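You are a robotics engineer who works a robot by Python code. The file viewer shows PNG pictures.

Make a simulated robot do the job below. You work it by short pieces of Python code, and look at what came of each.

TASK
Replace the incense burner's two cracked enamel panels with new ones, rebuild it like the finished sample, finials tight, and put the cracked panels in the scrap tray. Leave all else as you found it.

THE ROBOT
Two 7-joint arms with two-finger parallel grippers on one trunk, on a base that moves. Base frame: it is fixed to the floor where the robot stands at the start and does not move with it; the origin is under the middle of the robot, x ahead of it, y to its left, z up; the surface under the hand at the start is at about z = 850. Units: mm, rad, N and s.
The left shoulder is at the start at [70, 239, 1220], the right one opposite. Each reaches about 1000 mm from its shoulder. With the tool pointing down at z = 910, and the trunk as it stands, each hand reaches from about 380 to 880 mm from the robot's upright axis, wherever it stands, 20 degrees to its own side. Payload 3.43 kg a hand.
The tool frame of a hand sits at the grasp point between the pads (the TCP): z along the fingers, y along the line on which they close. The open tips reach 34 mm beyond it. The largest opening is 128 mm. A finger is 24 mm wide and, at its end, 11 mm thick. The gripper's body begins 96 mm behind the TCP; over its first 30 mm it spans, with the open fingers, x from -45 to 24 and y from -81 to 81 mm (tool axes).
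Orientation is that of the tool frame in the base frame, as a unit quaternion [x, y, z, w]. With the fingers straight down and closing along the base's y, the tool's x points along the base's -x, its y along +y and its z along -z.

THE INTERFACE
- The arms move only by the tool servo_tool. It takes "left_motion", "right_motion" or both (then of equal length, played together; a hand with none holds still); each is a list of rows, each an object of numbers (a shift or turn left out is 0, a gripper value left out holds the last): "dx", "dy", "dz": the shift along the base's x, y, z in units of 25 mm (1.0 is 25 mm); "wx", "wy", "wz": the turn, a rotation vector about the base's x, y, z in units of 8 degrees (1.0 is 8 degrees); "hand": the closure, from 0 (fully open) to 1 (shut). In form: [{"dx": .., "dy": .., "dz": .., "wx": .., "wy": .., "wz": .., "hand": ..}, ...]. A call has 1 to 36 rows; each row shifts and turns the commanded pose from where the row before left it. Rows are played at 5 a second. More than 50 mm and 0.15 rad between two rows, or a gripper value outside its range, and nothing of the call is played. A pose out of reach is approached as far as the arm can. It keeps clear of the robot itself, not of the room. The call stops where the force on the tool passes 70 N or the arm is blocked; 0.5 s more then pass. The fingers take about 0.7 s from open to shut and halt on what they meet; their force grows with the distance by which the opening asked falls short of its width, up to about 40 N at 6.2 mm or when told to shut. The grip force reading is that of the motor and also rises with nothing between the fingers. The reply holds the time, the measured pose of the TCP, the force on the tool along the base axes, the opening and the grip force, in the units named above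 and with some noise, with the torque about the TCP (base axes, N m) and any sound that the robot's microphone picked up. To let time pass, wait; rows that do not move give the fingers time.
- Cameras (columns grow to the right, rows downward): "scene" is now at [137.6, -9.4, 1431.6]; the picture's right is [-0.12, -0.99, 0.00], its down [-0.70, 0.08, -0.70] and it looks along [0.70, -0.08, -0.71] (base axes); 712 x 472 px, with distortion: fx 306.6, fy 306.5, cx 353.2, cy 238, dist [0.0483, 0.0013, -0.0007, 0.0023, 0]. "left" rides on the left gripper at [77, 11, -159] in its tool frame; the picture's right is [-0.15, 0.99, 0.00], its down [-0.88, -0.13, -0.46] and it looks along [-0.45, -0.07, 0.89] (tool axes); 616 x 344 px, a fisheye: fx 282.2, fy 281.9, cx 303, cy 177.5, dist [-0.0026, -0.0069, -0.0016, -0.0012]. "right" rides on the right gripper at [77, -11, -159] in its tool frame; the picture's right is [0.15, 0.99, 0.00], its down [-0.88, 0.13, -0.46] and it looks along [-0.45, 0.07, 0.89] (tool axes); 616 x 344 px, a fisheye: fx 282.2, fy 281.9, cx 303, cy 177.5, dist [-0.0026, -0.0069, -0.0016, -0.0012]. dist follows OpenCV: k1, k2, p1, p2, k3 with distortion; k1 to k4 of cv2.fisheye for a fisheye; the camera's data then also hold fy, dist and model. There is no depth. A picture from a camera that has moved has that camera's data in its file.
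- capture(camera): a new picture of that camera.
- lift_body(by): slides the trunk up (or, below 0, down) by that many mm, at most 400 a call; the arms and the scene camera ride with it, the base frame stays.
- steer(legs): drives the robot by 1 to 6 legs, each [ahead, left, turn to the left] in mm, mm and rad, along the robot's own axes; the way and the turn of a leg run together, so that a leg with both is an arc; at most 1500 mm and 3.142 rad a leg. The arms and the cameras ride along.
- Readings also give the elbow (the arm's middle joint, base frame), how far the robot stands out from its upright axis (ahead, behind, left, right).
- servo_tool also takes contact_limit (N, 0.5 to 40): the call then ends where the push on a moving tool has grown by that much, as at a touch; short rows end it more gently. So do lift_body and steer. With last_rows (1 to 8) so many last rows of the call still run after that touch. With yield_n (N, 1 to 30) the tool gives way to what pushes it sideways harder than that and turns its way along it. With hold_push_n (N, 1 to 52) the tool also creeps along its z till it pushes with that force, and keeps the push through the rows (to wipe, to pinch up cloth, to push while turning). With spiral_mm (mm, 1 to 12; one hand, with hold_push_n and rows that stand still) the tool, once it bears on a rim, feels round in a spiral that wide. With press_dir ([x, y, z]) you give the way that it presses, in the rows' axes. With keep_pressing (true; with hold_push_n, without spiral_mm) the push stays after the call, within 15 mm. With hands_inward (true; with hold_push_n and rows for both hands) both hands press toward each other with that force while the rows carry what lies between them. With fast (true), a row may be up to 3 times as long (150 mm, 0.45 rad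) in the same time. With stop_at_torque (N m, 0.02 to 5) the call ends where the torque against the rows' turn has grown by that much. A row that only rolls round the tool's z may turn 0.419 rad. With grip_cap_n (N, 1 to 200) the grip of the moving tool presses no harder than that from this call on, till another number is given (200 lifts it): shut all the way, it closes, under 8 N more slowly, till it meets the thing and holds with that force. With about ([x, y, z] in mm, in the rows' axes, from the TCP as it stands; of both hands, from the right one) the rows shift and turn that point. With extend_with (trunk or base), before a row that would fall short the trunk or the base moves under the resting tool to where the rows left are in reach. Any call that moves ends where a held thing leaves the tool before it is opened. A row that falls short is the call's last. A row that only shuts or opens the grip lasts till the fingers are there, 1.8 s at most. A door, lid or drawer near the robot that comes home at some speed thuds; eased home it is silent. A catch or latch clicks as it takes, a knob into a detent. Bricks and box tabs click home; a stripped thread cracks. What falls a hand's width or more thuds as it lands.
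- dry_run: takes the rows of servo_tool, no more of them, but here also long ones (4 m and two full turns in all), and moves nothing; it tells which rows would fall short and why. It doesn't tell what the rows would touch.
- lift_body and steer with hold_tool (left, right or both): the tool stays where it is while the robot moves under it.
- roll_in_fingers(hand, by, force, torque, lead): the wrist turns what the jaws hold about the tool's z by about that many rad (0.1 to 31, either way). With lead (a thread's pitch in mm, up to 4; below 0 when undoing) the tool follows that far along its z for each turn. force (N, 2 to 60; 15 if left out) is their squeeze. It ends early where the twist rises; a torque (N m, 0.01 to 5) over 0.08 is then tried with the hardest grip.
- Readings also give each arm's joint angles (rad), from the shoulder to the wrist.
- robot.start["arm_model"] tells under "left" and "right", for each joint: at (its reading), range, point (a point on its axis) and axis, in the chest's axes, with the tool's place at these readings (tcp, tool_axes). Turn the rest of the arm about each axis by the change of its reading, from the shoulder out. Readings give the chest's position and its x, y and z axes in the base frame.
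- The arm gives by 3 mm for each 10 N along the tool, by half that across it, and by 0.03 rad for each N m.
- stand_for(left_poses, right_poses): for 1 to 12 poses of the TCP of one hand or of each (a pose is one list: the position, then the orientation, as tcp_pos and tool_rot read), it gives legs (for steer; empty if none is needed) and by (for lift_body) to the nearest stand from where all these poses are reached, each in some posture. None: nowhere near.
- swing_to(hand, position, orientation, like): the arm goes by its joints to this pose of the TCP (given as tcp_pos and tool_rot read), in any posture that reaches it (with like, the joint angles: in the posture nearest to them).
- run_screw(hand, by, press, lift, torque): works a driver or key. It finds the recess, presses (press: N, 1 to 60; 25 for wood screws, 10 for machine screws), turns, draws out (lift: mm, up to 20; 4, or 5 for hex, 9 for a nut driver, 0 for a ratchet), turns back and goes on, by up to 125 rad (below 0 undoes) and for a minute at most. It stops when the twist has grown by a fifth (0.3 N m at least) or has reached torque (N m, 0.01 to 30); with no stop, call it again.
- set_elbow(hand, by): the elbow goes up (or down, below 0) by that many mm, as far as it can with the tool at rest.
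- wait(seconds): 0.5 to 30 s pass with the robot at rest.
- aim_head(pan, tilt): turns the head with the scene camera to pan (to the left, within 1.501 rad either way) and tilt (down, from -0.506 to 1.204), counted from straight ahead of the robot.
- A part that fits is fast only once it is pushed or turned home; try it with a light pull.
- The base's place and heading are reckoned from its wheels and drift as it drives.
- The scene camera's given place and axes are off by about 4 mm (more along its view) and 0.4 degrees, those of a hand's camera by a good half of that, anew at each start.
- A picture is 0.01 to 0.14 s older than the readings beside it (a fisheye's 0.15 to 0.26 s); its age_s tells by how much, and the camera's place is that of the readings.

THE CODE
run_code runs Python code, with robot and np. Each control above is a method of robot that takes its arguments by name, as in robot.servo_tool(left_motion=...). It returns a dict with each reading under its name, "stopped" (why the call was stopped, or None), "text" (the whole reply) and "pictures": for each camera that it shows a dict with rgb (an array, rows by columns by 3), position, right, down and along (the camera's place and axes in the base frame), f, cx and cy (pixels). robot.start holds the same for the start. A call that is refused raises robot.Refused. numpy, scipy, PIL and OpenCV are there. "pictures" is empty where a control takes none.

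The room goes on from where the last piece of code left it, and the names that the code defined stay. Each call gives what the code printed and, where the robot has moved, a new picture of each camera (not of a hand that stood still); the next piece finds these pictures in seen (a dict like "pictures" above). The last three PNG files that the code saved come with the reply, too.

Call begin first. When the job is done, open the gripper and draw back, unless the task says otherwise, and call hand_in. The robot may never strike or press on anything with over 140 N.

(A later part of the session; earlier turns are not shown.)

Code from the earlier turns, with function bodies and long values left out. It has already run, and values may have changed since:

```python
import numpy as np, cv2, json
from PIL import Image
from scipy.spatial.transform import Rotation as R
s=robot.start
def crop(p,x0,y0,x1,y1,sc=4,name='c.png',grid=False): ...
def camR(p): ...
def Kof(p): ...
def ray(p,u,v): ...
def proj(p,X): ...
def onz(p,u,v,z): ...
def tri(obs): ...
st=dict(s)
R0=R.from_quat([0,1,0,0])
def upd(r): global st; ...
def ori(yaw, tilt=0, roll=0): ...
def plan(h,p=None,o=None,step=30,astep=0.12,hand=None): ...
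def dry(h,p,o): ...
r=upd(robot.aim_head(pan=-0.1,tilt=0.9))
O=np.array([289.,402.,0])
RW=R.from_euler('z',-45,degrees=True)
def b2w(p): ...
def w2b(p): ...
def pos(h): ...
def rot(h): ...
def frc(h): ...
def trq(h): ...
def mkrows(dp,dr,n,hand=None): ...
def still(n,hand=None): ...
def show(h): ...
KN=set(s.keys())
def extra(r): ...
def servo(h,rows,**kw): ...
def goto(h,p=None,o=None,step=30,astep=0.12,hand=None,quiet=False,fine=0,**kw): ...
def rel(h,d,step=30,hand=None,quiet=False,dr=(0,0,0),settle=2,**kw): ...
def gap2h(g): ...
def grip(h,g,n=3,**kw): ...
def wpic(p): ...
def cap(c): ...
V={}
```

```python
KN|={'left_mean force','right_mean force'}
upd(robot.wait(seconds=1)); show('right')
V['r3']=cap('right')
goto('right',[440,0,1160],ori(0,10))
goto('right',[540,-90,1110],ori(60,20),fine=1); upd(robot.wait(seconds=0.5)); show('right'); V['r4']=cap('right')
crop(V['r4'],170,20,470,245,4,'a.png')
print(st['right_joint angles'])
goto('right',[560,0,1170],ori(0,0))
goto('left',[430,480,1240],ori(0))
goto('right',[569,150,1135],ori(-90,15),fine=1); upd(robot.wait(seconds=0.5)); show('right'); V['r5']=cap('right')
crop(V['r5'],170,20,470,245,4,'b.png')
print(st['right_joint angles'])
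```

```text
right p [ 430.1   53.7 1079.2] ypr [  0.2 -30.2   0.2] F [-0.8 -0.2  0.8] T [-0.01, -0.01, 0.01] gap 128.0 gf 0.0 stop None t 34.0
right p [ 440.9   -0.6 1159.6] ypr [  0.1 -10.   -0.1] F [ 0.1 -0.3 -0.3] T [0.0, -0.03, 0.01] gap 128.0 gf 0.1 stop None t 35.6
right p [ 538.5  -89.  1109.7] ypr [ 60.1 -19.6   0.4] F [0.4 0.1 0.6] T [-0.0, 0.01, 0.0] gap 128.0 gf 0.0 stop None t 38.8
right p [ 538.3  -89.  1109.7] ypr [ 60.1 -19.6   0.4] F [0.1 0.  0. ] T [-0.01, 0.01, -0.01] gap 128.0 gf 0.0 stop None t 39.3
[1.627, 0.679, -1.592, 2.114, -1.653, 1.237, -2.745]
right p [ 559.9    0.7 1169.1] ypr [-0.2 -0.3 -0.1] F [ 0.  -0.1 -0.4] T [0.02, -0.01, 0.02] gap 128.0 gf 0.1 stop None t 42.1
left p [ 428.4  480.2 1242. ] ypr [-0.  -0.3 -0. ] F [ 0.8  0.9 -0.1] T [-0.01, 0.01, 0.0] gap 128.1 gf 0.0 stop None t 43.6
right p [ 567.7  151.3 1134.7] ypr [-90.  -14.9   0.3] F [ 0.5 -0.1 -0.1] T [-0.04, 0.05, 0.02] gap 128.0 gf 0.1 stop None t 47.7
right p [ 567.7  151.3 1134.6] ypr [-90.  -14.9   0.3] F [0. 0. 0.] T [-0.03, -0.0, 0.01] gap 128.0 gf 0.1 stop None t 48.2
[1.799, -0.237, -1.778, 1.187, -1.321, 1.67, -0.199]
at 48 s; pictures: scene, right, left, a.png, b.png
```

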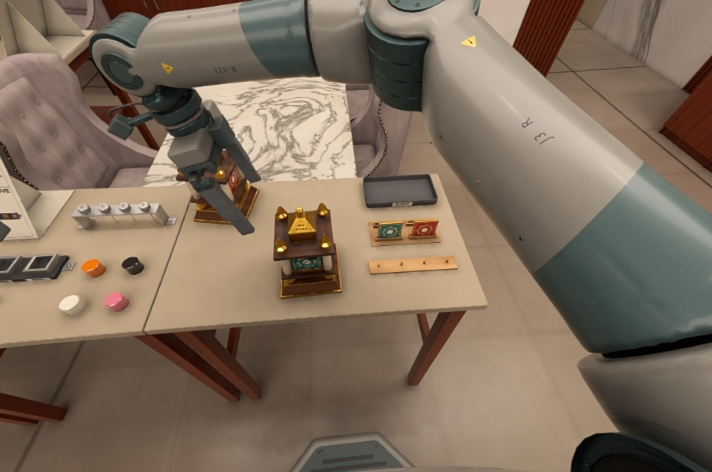

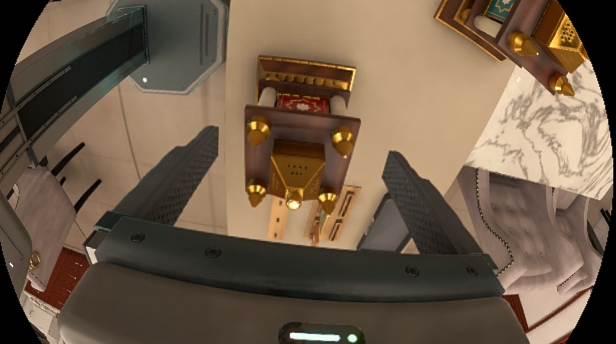

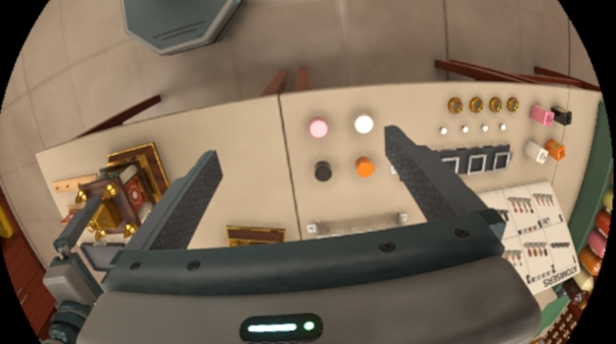

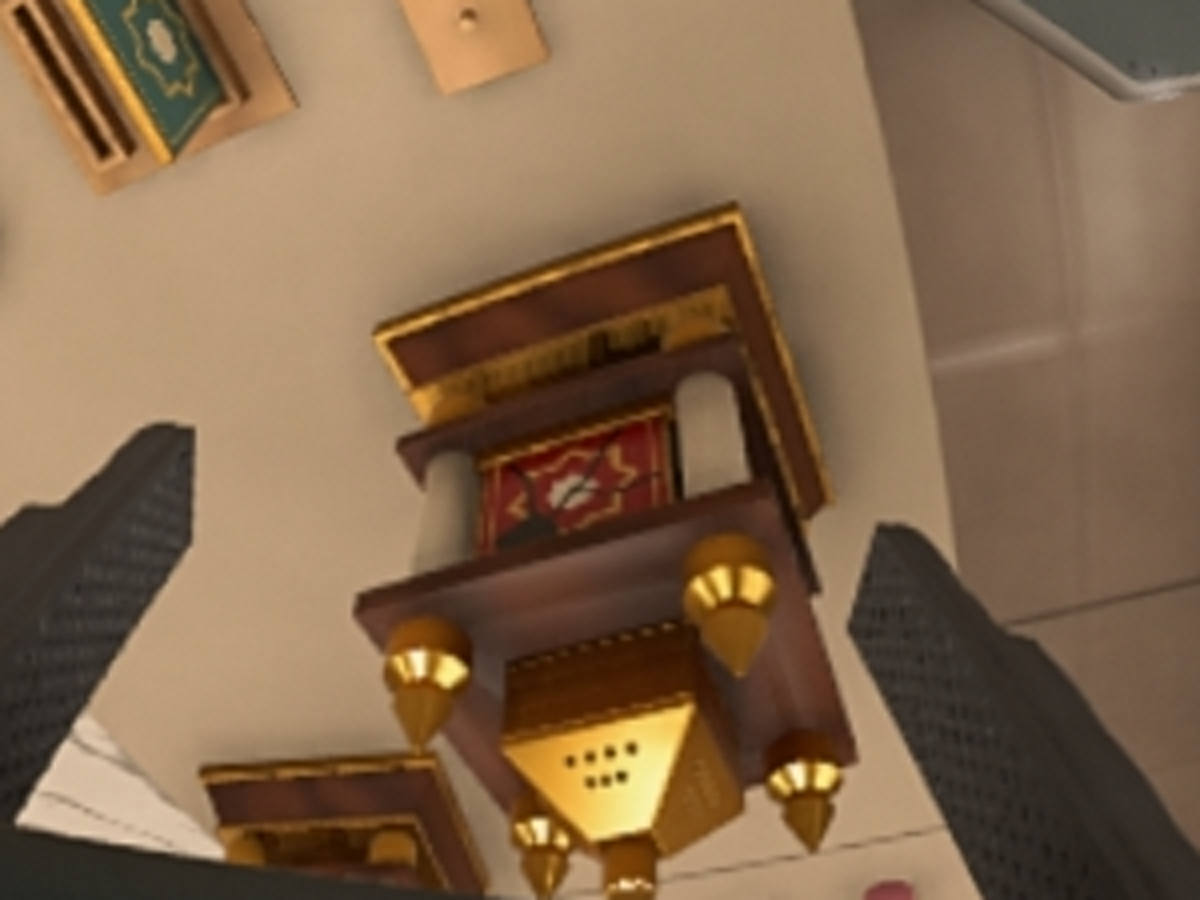

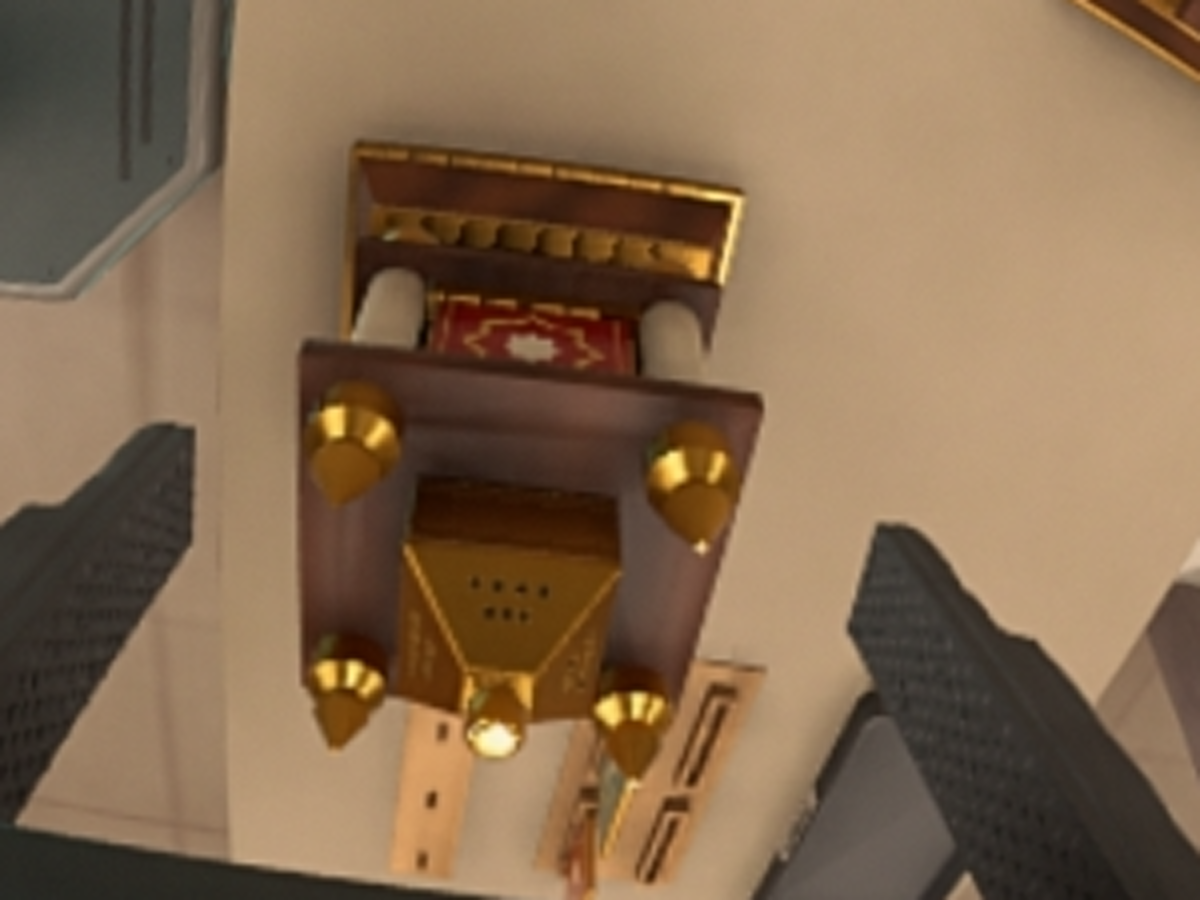

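```python
goto('right',[569,40,1135],ori(-90,0),fine=1); upd(robot.wait(seconds=0.5)); V['r6']=cap('right')
crop(V['r6'],170,0,470,225,4,'a.png')
goto('right',[590,54,1135],ori(-180,0),fine=1); upd(robot.wait(seconds=0.5)); V['r7']=cap('right')
crop(V['r7'],170,0,470,225,4,'b.png')
print(st['right_joint angles'])
goto('right',[660,40,1135],ori(-180,15),fine=1); upd(robot.wait(seconds=0.5)); V['r8']=cap('right')
crop(V['r8'],170,20,470,245,4,'c.png')
print(st['right_joint angles'])
```

```text
right p [ 568.1   39.3 1136.6] ypr [-89.7  -0.    0.1] F [-0.   0.3 -0.8] T [-0.0, 0.03, -0.02] gap 128.0 gf 0.1 stop None t 51.0
right p [ 589.4   53.5 1134.9] ypr [-179.8   -0.3   -0.1] F [0.6 0.5 0. ] T [-0.01, 0.01, -0.01] gap 128.0 gf 0.0 stop None t 55.6
[1.854, 0.119, -1.834, 1.534, -1.274, 1.358, 1.337]
right p [ 661.4   40.6 1134.8] ypr [179.9 -15.1   0.1] F [-0.1  0.9  0.3] T [-0.04, 0.03, 0.04] gap 128.0 gf 0.0 stop None t 58.1
[1.737, -0.007, -1.798, 0.946, -1.096, 1.642, 0.915]
at 59 s; pictures: scene, right, a.png, b.png, c.png
```

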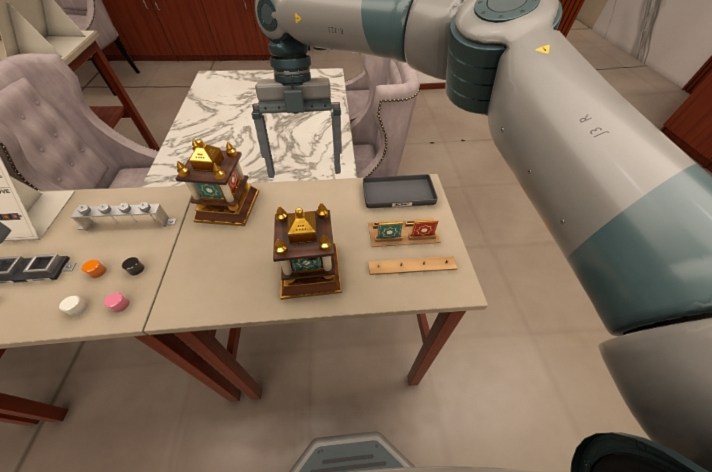

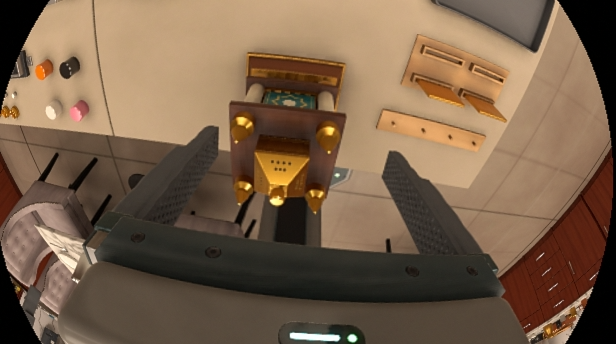

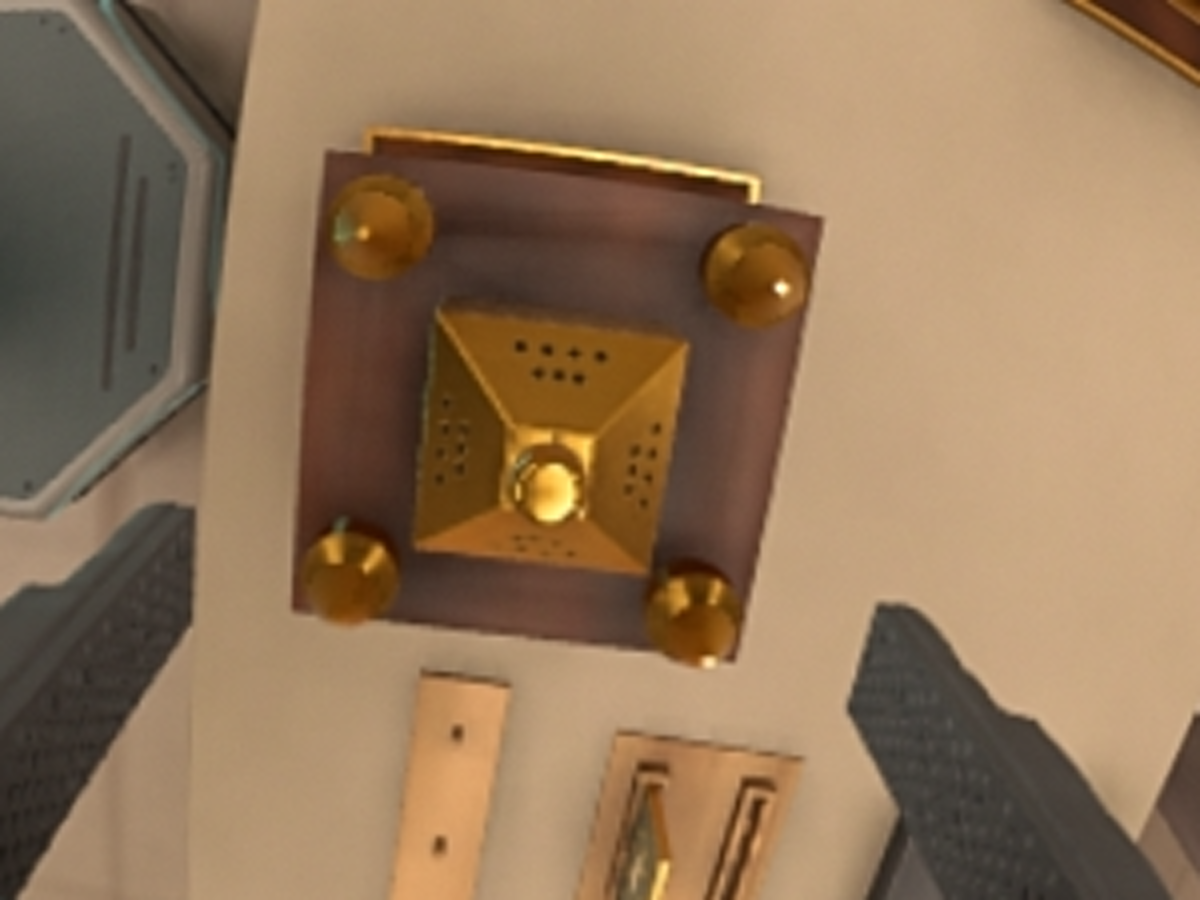

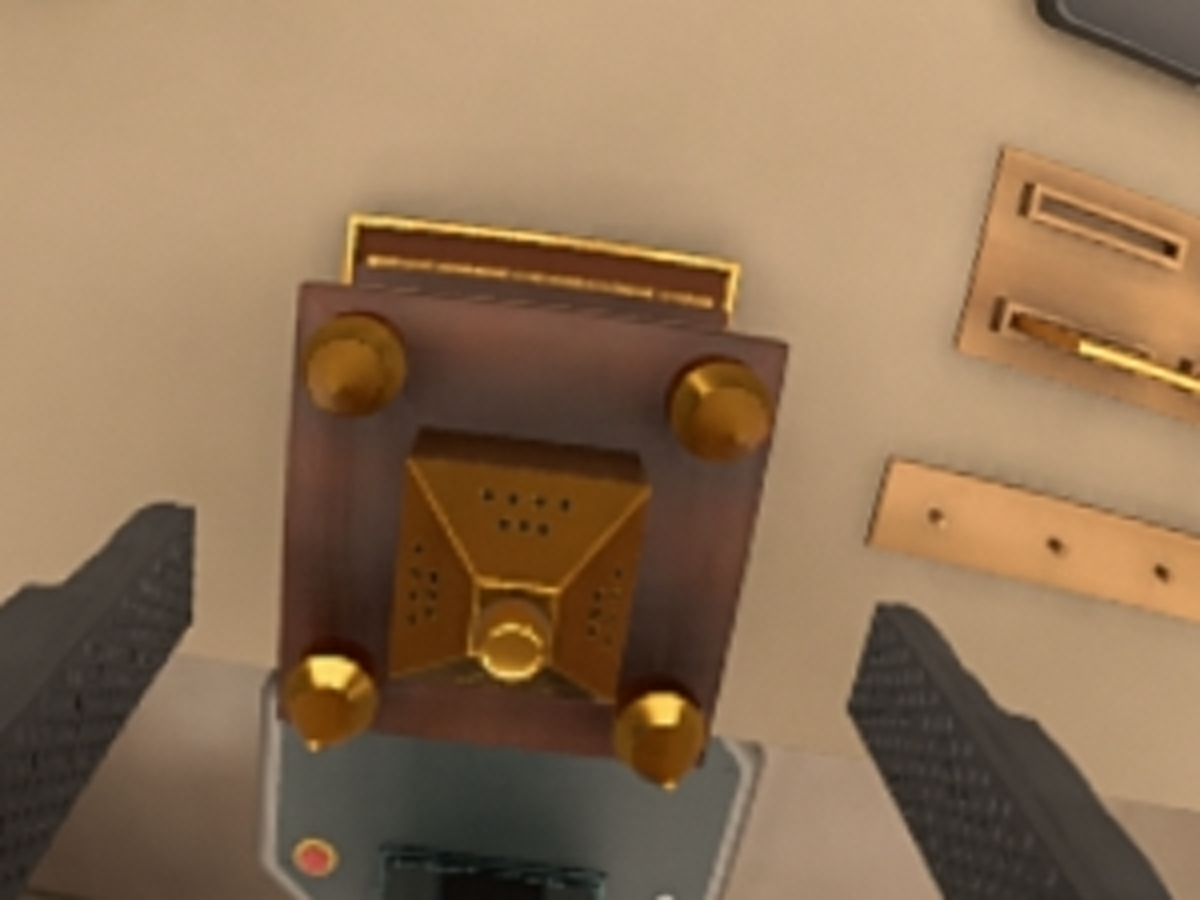

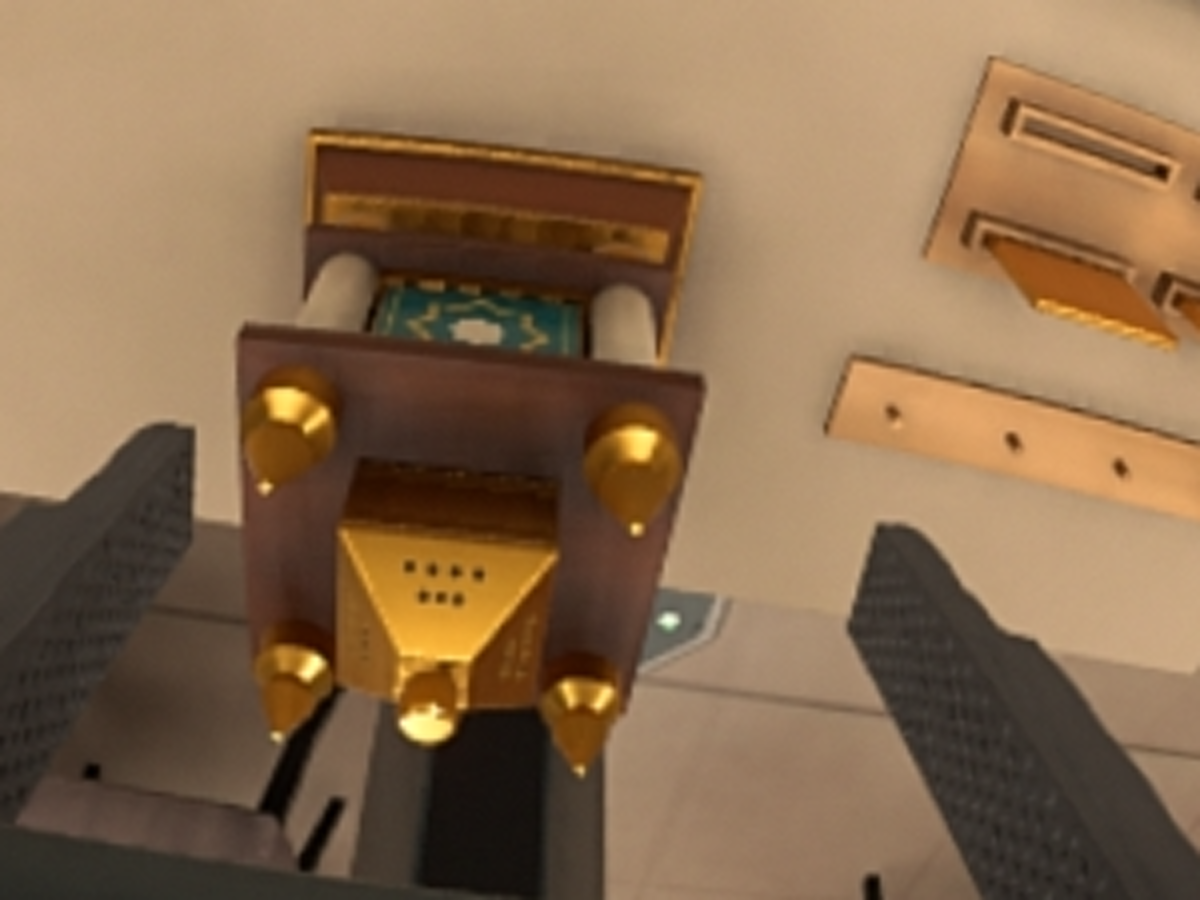

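```python
goto('right',[600,40,1140],ori(-90,0))
goto('right',[560,54,1135],ori(0,0),fine=1); upd(robot.wait(seconds=0.5)); V['r9']=cap('right')
crop(V['r9'],170,0,470,225,4,'a.png')
goto('right',[440,54,1100],ori(0,25),fine=1); upd(robot.wait(seconds=0.5)); V['r10']=cap('right')
crop(V['r10'],170,20,470,245,4,'b.png')
```

```text
right p [ 599.8   40.7 1139.5] ypr [-90.3   0.    0. ] F [-0.1 -0.5 -0.3] T [0.03, 0.0, 0.03] gap 128.0 gf 0.1 stop None t 62.0
right p [ 560.5   52.9 1134.8] ypr [-0.  0.  0.] F [ 0.7  0.3 -0.2] T [0.03, -0.03, 0.03] gap 128.0 gf 0.1 stop None t 66.0
right p [ 440.6   54.  1099.7] ypr [  0.4 -24.9  -0.1] F [ 0.4 -0.4  0.5] T [-0.01, -0.0, 0.0] gap 128.0 gf 0.0 stop None t 69.0
at 69 s; pictures: scene, right, a.png, b.png
```

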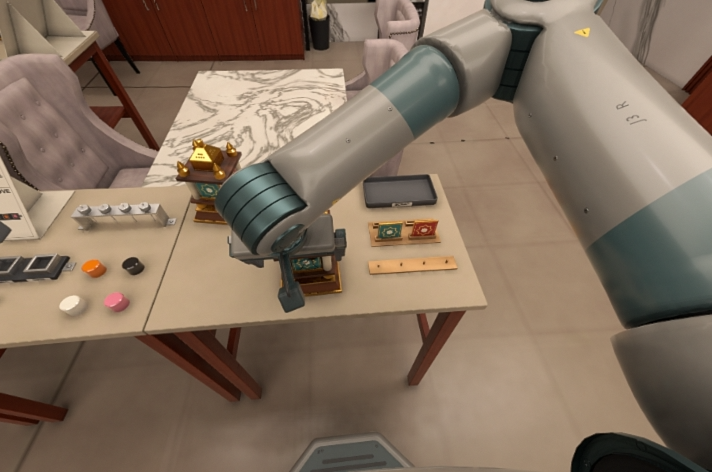

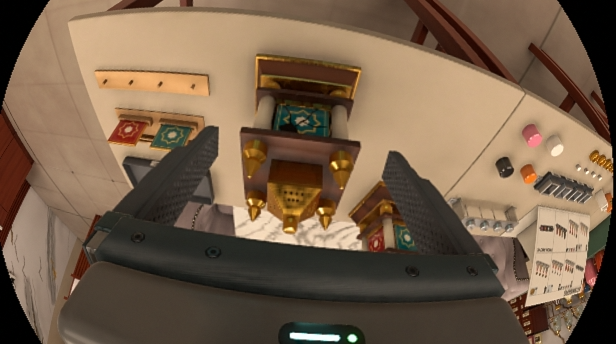

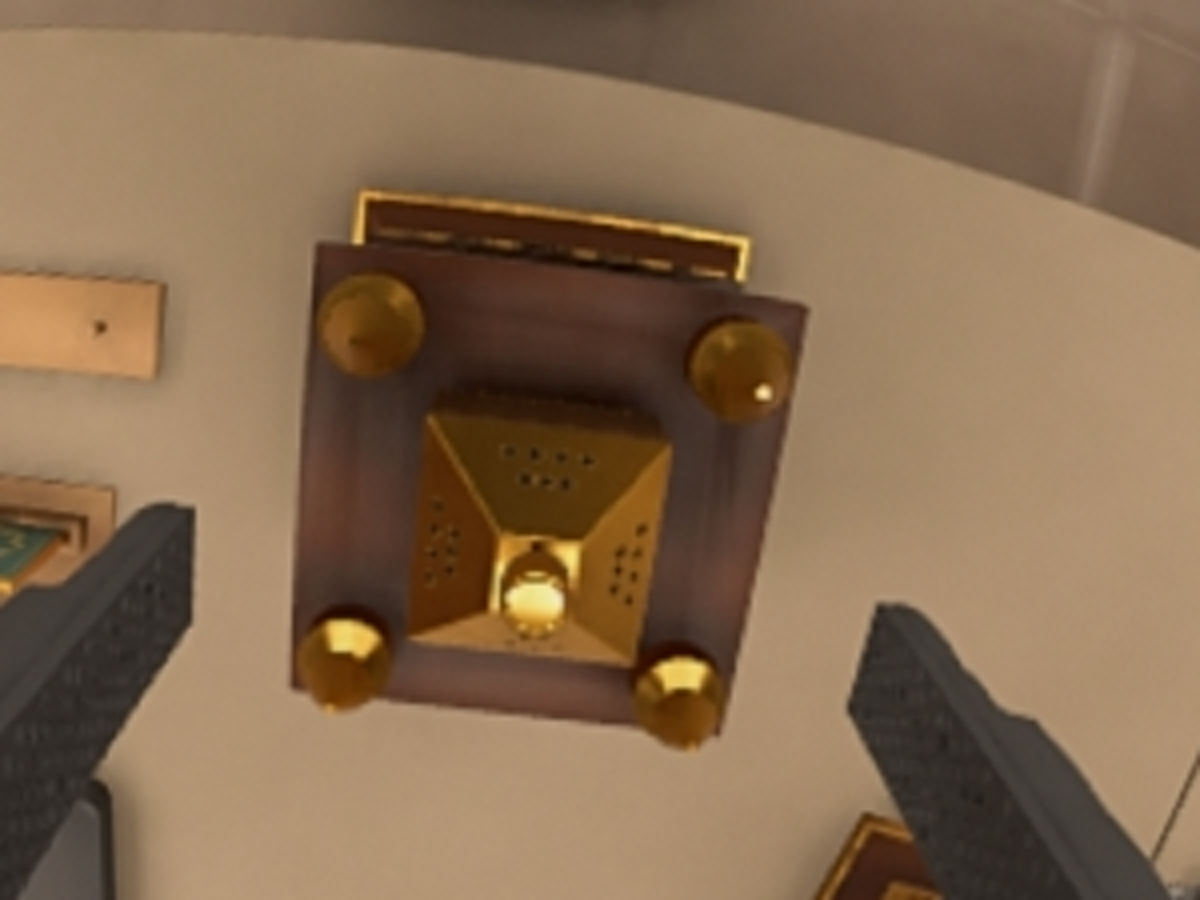

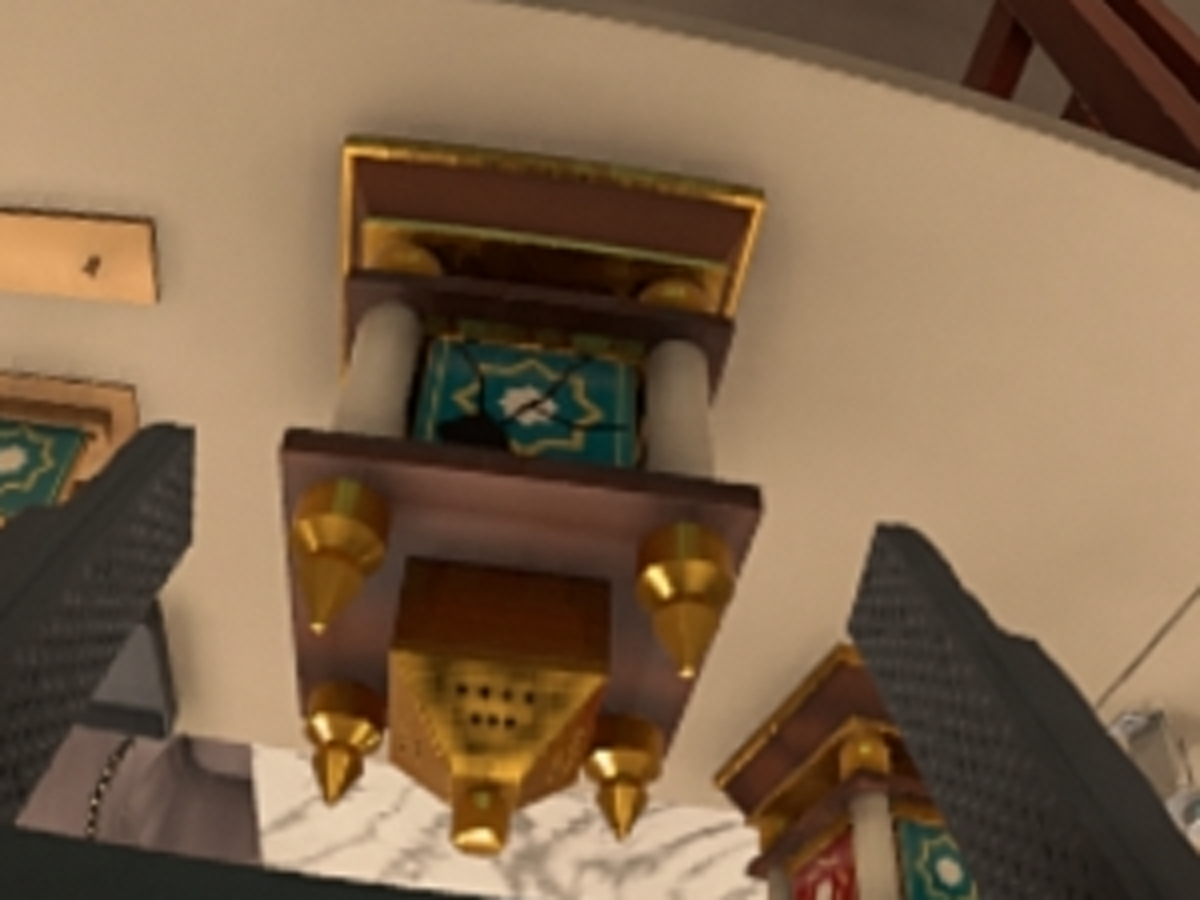

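```python
from scipy.optimize import least_squares
def cp(x,y,x0=170,y0=20,sc=4): return (x0+(x+.5)/sc-.5, y0+(y+.5)/sc-.5)
raw={
'r4':(20,dict(tFR=(741,674),tBR=(421,750),tFL=(812,849),rBR=(355,612),rFR=(775,500),rFL=(857,762),dBR=(503,748),dFR=(695,702))),
'r5':(20,dict(tFL=(339,504),tBL=(702,548),tFR=(335,746),tBR=(633,780),rFL=(299,353),rBL=(763,407),dFL=(405,543),dBL=(620,570))),
'r6':(0,dict(rFL=(326,151),rBL=(824,217),rFR=(292,609),rBR=(735,662),tFL=(362,233),tBL=(782,288),tBR=(709,662),dFL=(438,310),dBL=(689,345),dFR=(416,548),dBR=(650,574),bFL=(367,129),bBL=(760,179))),
'r7':(0,dict(rBL=(300,284),rBR=(789,345),rFL=(278,718),rFR=(703,765),tFL=(314,746),tFR=(669,786),dBL=(408,460),dBR=(650,489),dFL=(391,678),dFR=(613,702),bBL=(350,215),bBR=(740,265))),
'r8':(20,dict(rBL=(238,336),rBR=(705,387),tBL=(265,487),tBR=(637,529),tFL=(277,737),tFR=(581,771),dBL=(339,527),dBR=(557,553))),
'r9':(0,dict(rFR=(316,244),rFL=(809,308),rBR=(291,686),rBL=(720,735),tFL=(764,393),tBR=(331,708),tBL=(689,746),dFR=(428,416),dFL=(671,445),dBR=(408,640),dBL=(635,666),bFR=(360,191),bFL=(750,239))),
'r10':(20,dict(rFR=(282,448),rFL=(762,506),tFR=(318,629),tFL=(687,673),tBR=(331,802),tBL=(622,837),dFR=(390,648),dFL=(608,674)))}
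obs=[(k,n,cp(*xy,y0=y0)) for k,(y0,d) in raw.items() for n,xy in d.items()]
def corr(p,c):
    q=dict(p); M=camR(p); dR=R.from_rotvec(np.array(c[3:6])/1000).as_matrix()
    q['position']=p['position']+M.T@np.array(c[:3]); M2=dR@M
    q['right'],q['down'],q['along']=M2
    return q
SG=dict(FR=(-1,-1),FL=(-1,1),BR=(1,-1),BL=(1,1))
def mpt(x,n):
    i='rtdb'.index(n[0]); h,z=x[3+2*i:5+2*i]; a=np.radians(x[2]); sx,sy=SG[n[1:]]
    return np.array([x[0]+h*(sx*np.cos(a)-sy*np.sin(a)),x[1]+h*(sx*np.sin(a)+sy*np.cos(a)),z])
keys=list(raw)
def res(x,usec=True):
    c=x[11:17]; o=[]
    P={k:corr(corr(V[k],c),x[17+6*i:23+6*i]) for i,k in enumerate(keys)}
    for k,n,uv in obs: o+=list((proj(P[k],mpt(x,n))[0]-uv)/0.35)
    o+=list(c[:3]/2)+list(c[3:]/4)
    o+=list(x[17:]/np.tile([.3,.3,.3,1,1,1],len(keys)))
    return np.array(o)
x0=np.r_[569,54,0,68,1000,50,1050,32,1030,75,850,np.zeros(6+6*len(keys))]
f=least_squares(res,x0); X=f.x
np.set_printoptions(precision=2)
print(X[:17]); print(X[17:].reshape(-1,6)); print(np.sqrt(np.mean((f.fun[:2*len(obs)]*.35)**2)))
print(np.sqrt(np.diag(np.linalg.inv(f.jac.T@f.jac)))[:17])
np.set_printoptions(precision=1)
```

```text
[ 568.94   55.64    1.31   63.43 1005.12   45.72 1048.12   28.59 1039.34
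   73.53  864.47   -1.3    -2.34   -2.36    8.09   -4.26   -0.9 ]
[[ 0.29  0.08 -0.18  0.41 -1.57  0.48]
 [-0.07 -0.34 -0.22 -0.91  0.04  0.24]
 [ 0.18 -0.34  0.03 -1.24 -0.44 -0.53]
 [ 0.1   0.17  0.08  0.66 -0.26 -0.42]
 [ 0.07 -0.12  0.18 -0.63 -0.26 -0.22]
 [-0.41  0.23  0.03  1.    1.35  0.46]
 [-0.19  0.27  0.03  1.21  0.87 -0.06]]
0.275049686776345
[0.19 0.19 0.16 0.27 1.04 0.2  1.12 0.13 1.11 0.43 2.23 0.49 0.81 1.77
 1.69 1.63 2.32]
at 69 s; pictures: none, as the robot has not moved
```

```python
CAL={'right':X[11:17].copy(),'left':np.zeros(6)}
def C(p,h='right'): return corr(p,CAL[h])
def circ(c,r,z,n=48):
    a=np.linspace(0,2*np.pi,n+1); return np.c_[c[0]+r*np.cos(a),c[1]+r*np.sin(a),np.full(n+1,z)]
BC=X[:2].copy(); BY=X[2]
def bl(x,y,z):
    a=np.radians(BY); return np.array([BC[0]+x*np.cos(a)-y*np.sin(a),BC[1]+x*np.sin(a)+y*np.cos(a),z])
def seg(a,b,n=12): return np.linspace(a,b,n)
def sq(h,z):
    c=[bl(-h,-h,z),bl(h,-h,z),bl(h,h,z),bl(-h,h,z),bl(-h,-h,z)]
    return np.vstack([seg(c[i],c[i+1]) for i in range(4)])
def over(p,curves,box,sc,name,pts=(),col=(0,255,255)):
    x0,y0,x1,y1=box
    a=cv2.resize(np.ascontiguousarray(p['rgb'][y0:y1,x0:x1]),None,fx=sc,fy=sc,interpolation=cv2.INTER_CUBIC)
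    for c in curves:
        q=(proj(p,c)-[x0,y0]+.5)*sc-.5
        cv2.polylines(a,[np.round(q*16).astype(np.int32)],False,col,1,cv2.LINE_AA,4)
    for c in pts:
        q=(proj(p,c)[0]-[x0,y0]+.5)*sc-.5
        cv2.circle(a,tuple(np.round(q*16).astype(int).tolist()),40,(255,0,255),-1,cv2.LINE_AA,4)
    Image.fromarray(a).save(name)
FIN={k:bl(45.7*a,45.7*b,0)[:2] for k,(a,b) in SG.items()}
cur=[sq(63.4,1005.1),sq(28.6,1005.1),sq(28.6,1039.3)]
for k,c in FIN.items(): cur+=[circ(c,12.5,1005.1),circ(c,12.5,1019),circ(c,7.5,1028)]
cur+=[circ(BC,8,1063),circ(BC,8,1078)]
over(C(V['r10']),cur,(230,110,380,245),8,'a.png')
over(C(V['r3']),cur,(230,110,380,245),8,'b.png')
over(C(V['r6']),cur,(235,30,385,170),8,'c.png')
```

```text
at 69 s; pictures: a.png, b.png, c.png
```

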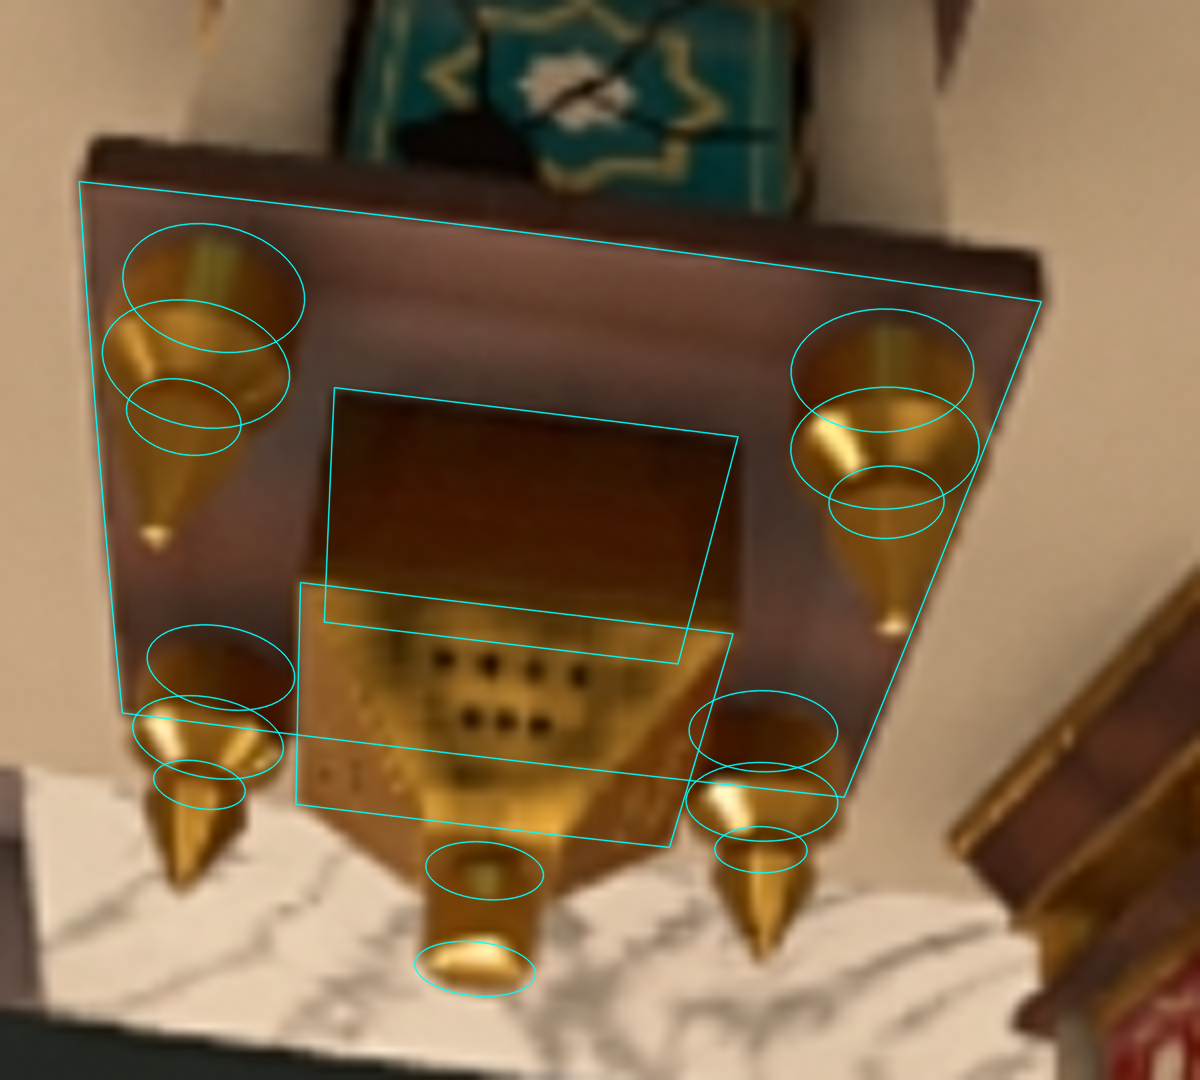

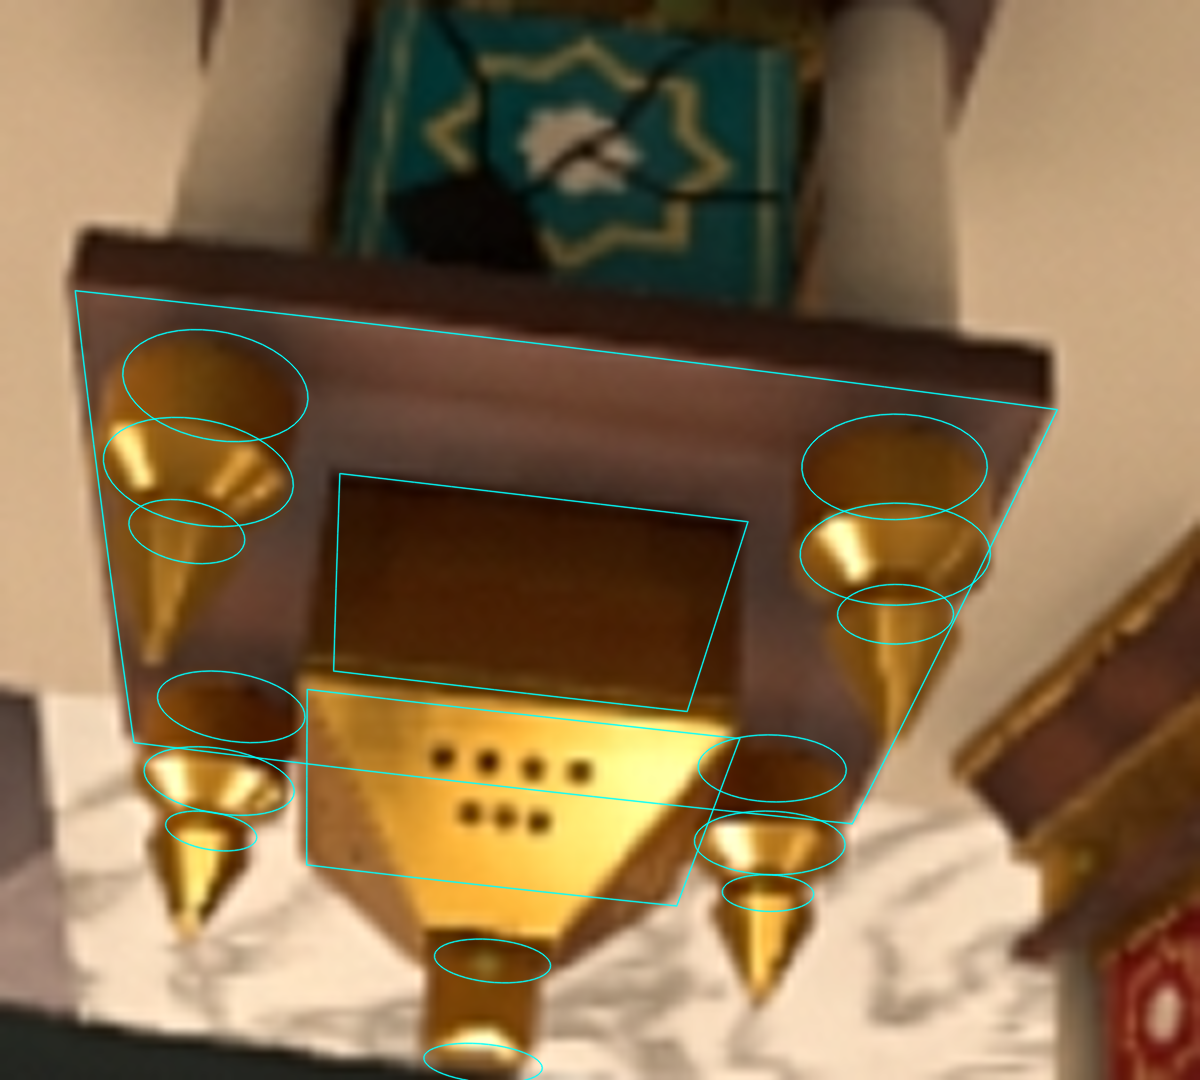

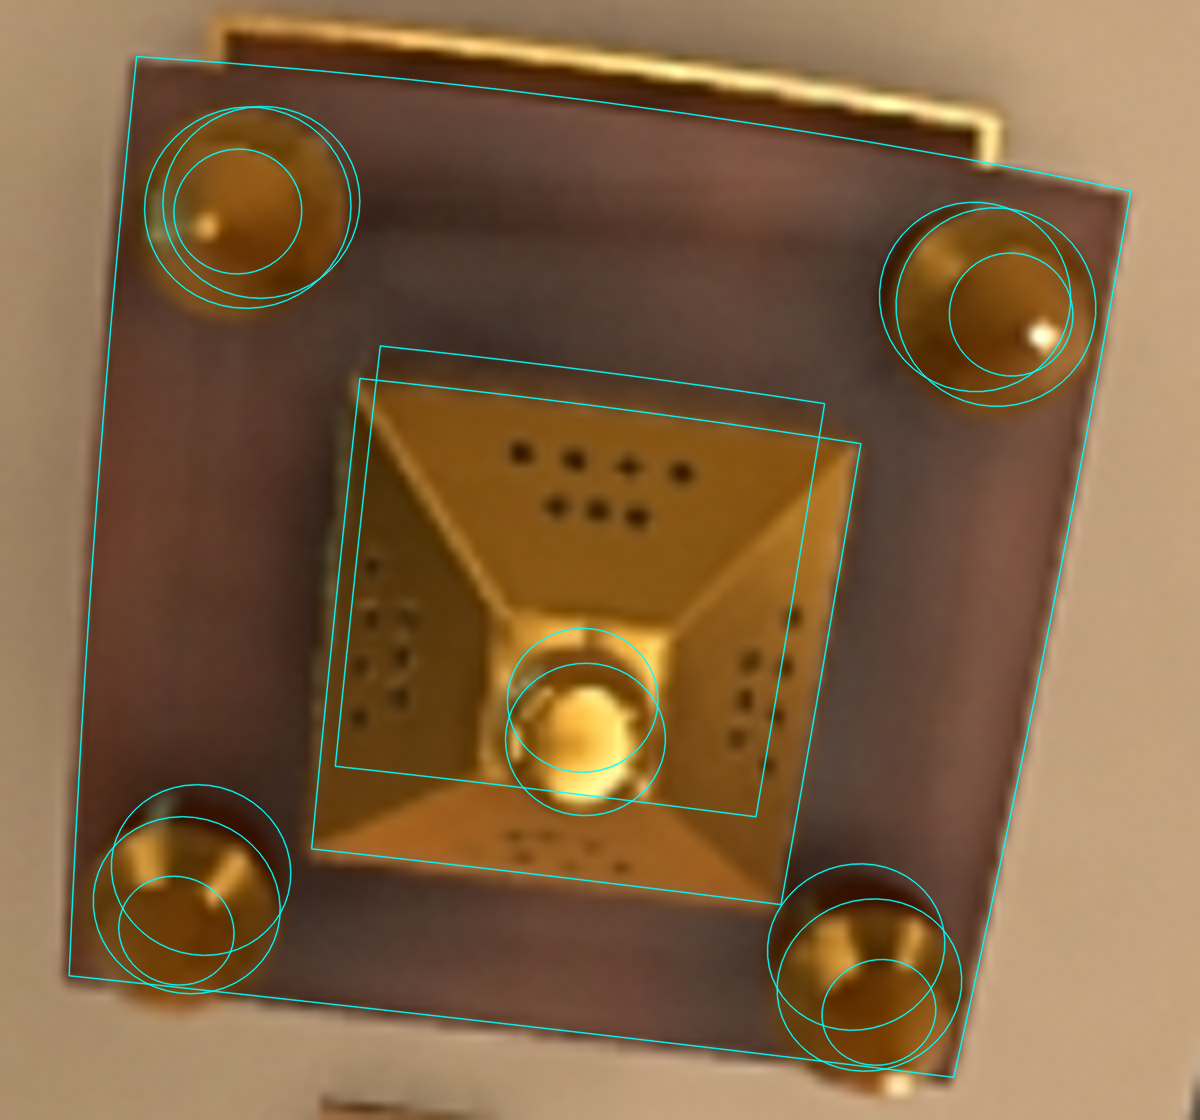

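```python
goto('right',[450,-100,1130],ori(0,0))
goto('right',[590,-205,1000],ori(0,0),fine=1); upd(robot.wait(seconds=0.5)); V['p1']=cap('right')
crop(V['p1'],150,20,480,245,4,'a.png')
goto('right',[480,-205,960],ori(0,15),fine=1); upd(robot.wait(seconds=0.5)); V['p2']=cap('right')
crop(V['p2'],150,20,480,245,4,'b.png')
goto('right',[480,-205,910],ori(0,0),hand=1,fine=1); upd(robot.wait(seconds=0.5)); V['p3']=cap('right')
crop(V['p3'],230,80,390,245,6,'c.png')
r=rel('right',[0,0,-40],step=2,settle=0,contact_limit=3); print(r['text'])
```

```text
right p [ 448.9 -100.5 1130.7] ypr [0.1 0.3 0. ] F [ 0.  -0.4  0.2] T [-0.01, -0.02, 0.02] gap 128.0 gf 0.0 stop None t 71.5
right p [ 589.7 -204.3  999.9] ypr [ 0.1 -0.3  0.1] F [-0.6  0.7  1. ] T [-0.02, -0.01, 0.01] gap 128.0 gf 0.0 stop None t 74.7
right p [ 479.6 -205.8  959.5] ypr [ -0.1 -14.9  -0. ] F [-0.5 -0.4  0.1] T [-0.02, -0.02, 0.0] gap 128.0 gf 0.0 stop None t 77.5
right p [ 478.3 -206.5  908. ] ypr [ 0.1 -0.1  0. ] F [-0.2 -0.8 -0.1] T [-0.02, 0.01, 0.06] gap 0.0 gf 31.3 stop None t 80.1
  >> stopped in row 15 (right hand): the force on the tool changed by as much as was asked; the commanded pose now lies on the row's line, as far along as the tool got
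STOPPED stopped in row 15 (right hand): the force on the tool changed by as much as was asked; the commanded pose now lies on the row's line, as far along as the tool got
right p [ 478.9 -204.6  884.3] ypr [0.1 0.  0. ] F [-0.4 -0.4 -0.4] T [0.02, -0.02, -0.02] gap 0.0 gf 31.0 stop stopped in row 15 (right hand): the force on the tool changed by as much as was asked; the commanded pose now lies on the row's line, as far along as the tool got t 84.1
t: 84.1
left_tcp_pos: [932.2, 439.4, 1239.9]
left_tool_rot: [0.383, 0.924, -0.001, 0.002]
left_contact_force: [0.2, -0.4, -0.6]
left_wrist_torque: [0.01, 0.01, 0.01]
left_finger_gap: 128.1
left_gripper_force: 0.0
left_joint angles: [1.85, 1.422, -1.422, 2.059, -1.33, 1.916, -2.45]
left_elbow: [866.7, 748.9, 1358.1]
right_tcp_pos: [483.0, -81.3, 884.3]
right_tool_rot: [0.382, 0.924, 0.0, 0.0]
right_contact_force: [-0.5, 0.0, -0.4]
right_wrist_torque: [0.0, -0.03, -0.02]
right_finger_gap: 0.0
right_gripper_force: 31.0
right_joint angles: [1.349, 0.742, -1.888, 2.051, -1.951, 1.243, -1.749]
right_elbow: [201.3, -233.4, 1241.9]
right joints allow a turn about the tool's z of: [5.236, -1.396]
trunk travel left (down, up): [-805.0, 135.0]
robot x, y, heading: [288.9, 402.0, -0.793]
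stands out: [530.0, 299.0, 734.0, 583.0]
chest position: [290.0, 401.9, 1324.4]
chest axes: [[0.7016, -0.7126, -0.0034], [0.7126, 0.7016, -0.001], [0.0031, -0.0018, 1.0]]
head pan, tilt: [-0.098, 0.902]
stopped in row 15 (right hand): the force on the tool changed by as much as was asked; the commanded pose now lies on the row's line, as far along as the tool got
at 84 s; pictures: scene, right, a.png, b.png, c.png
```

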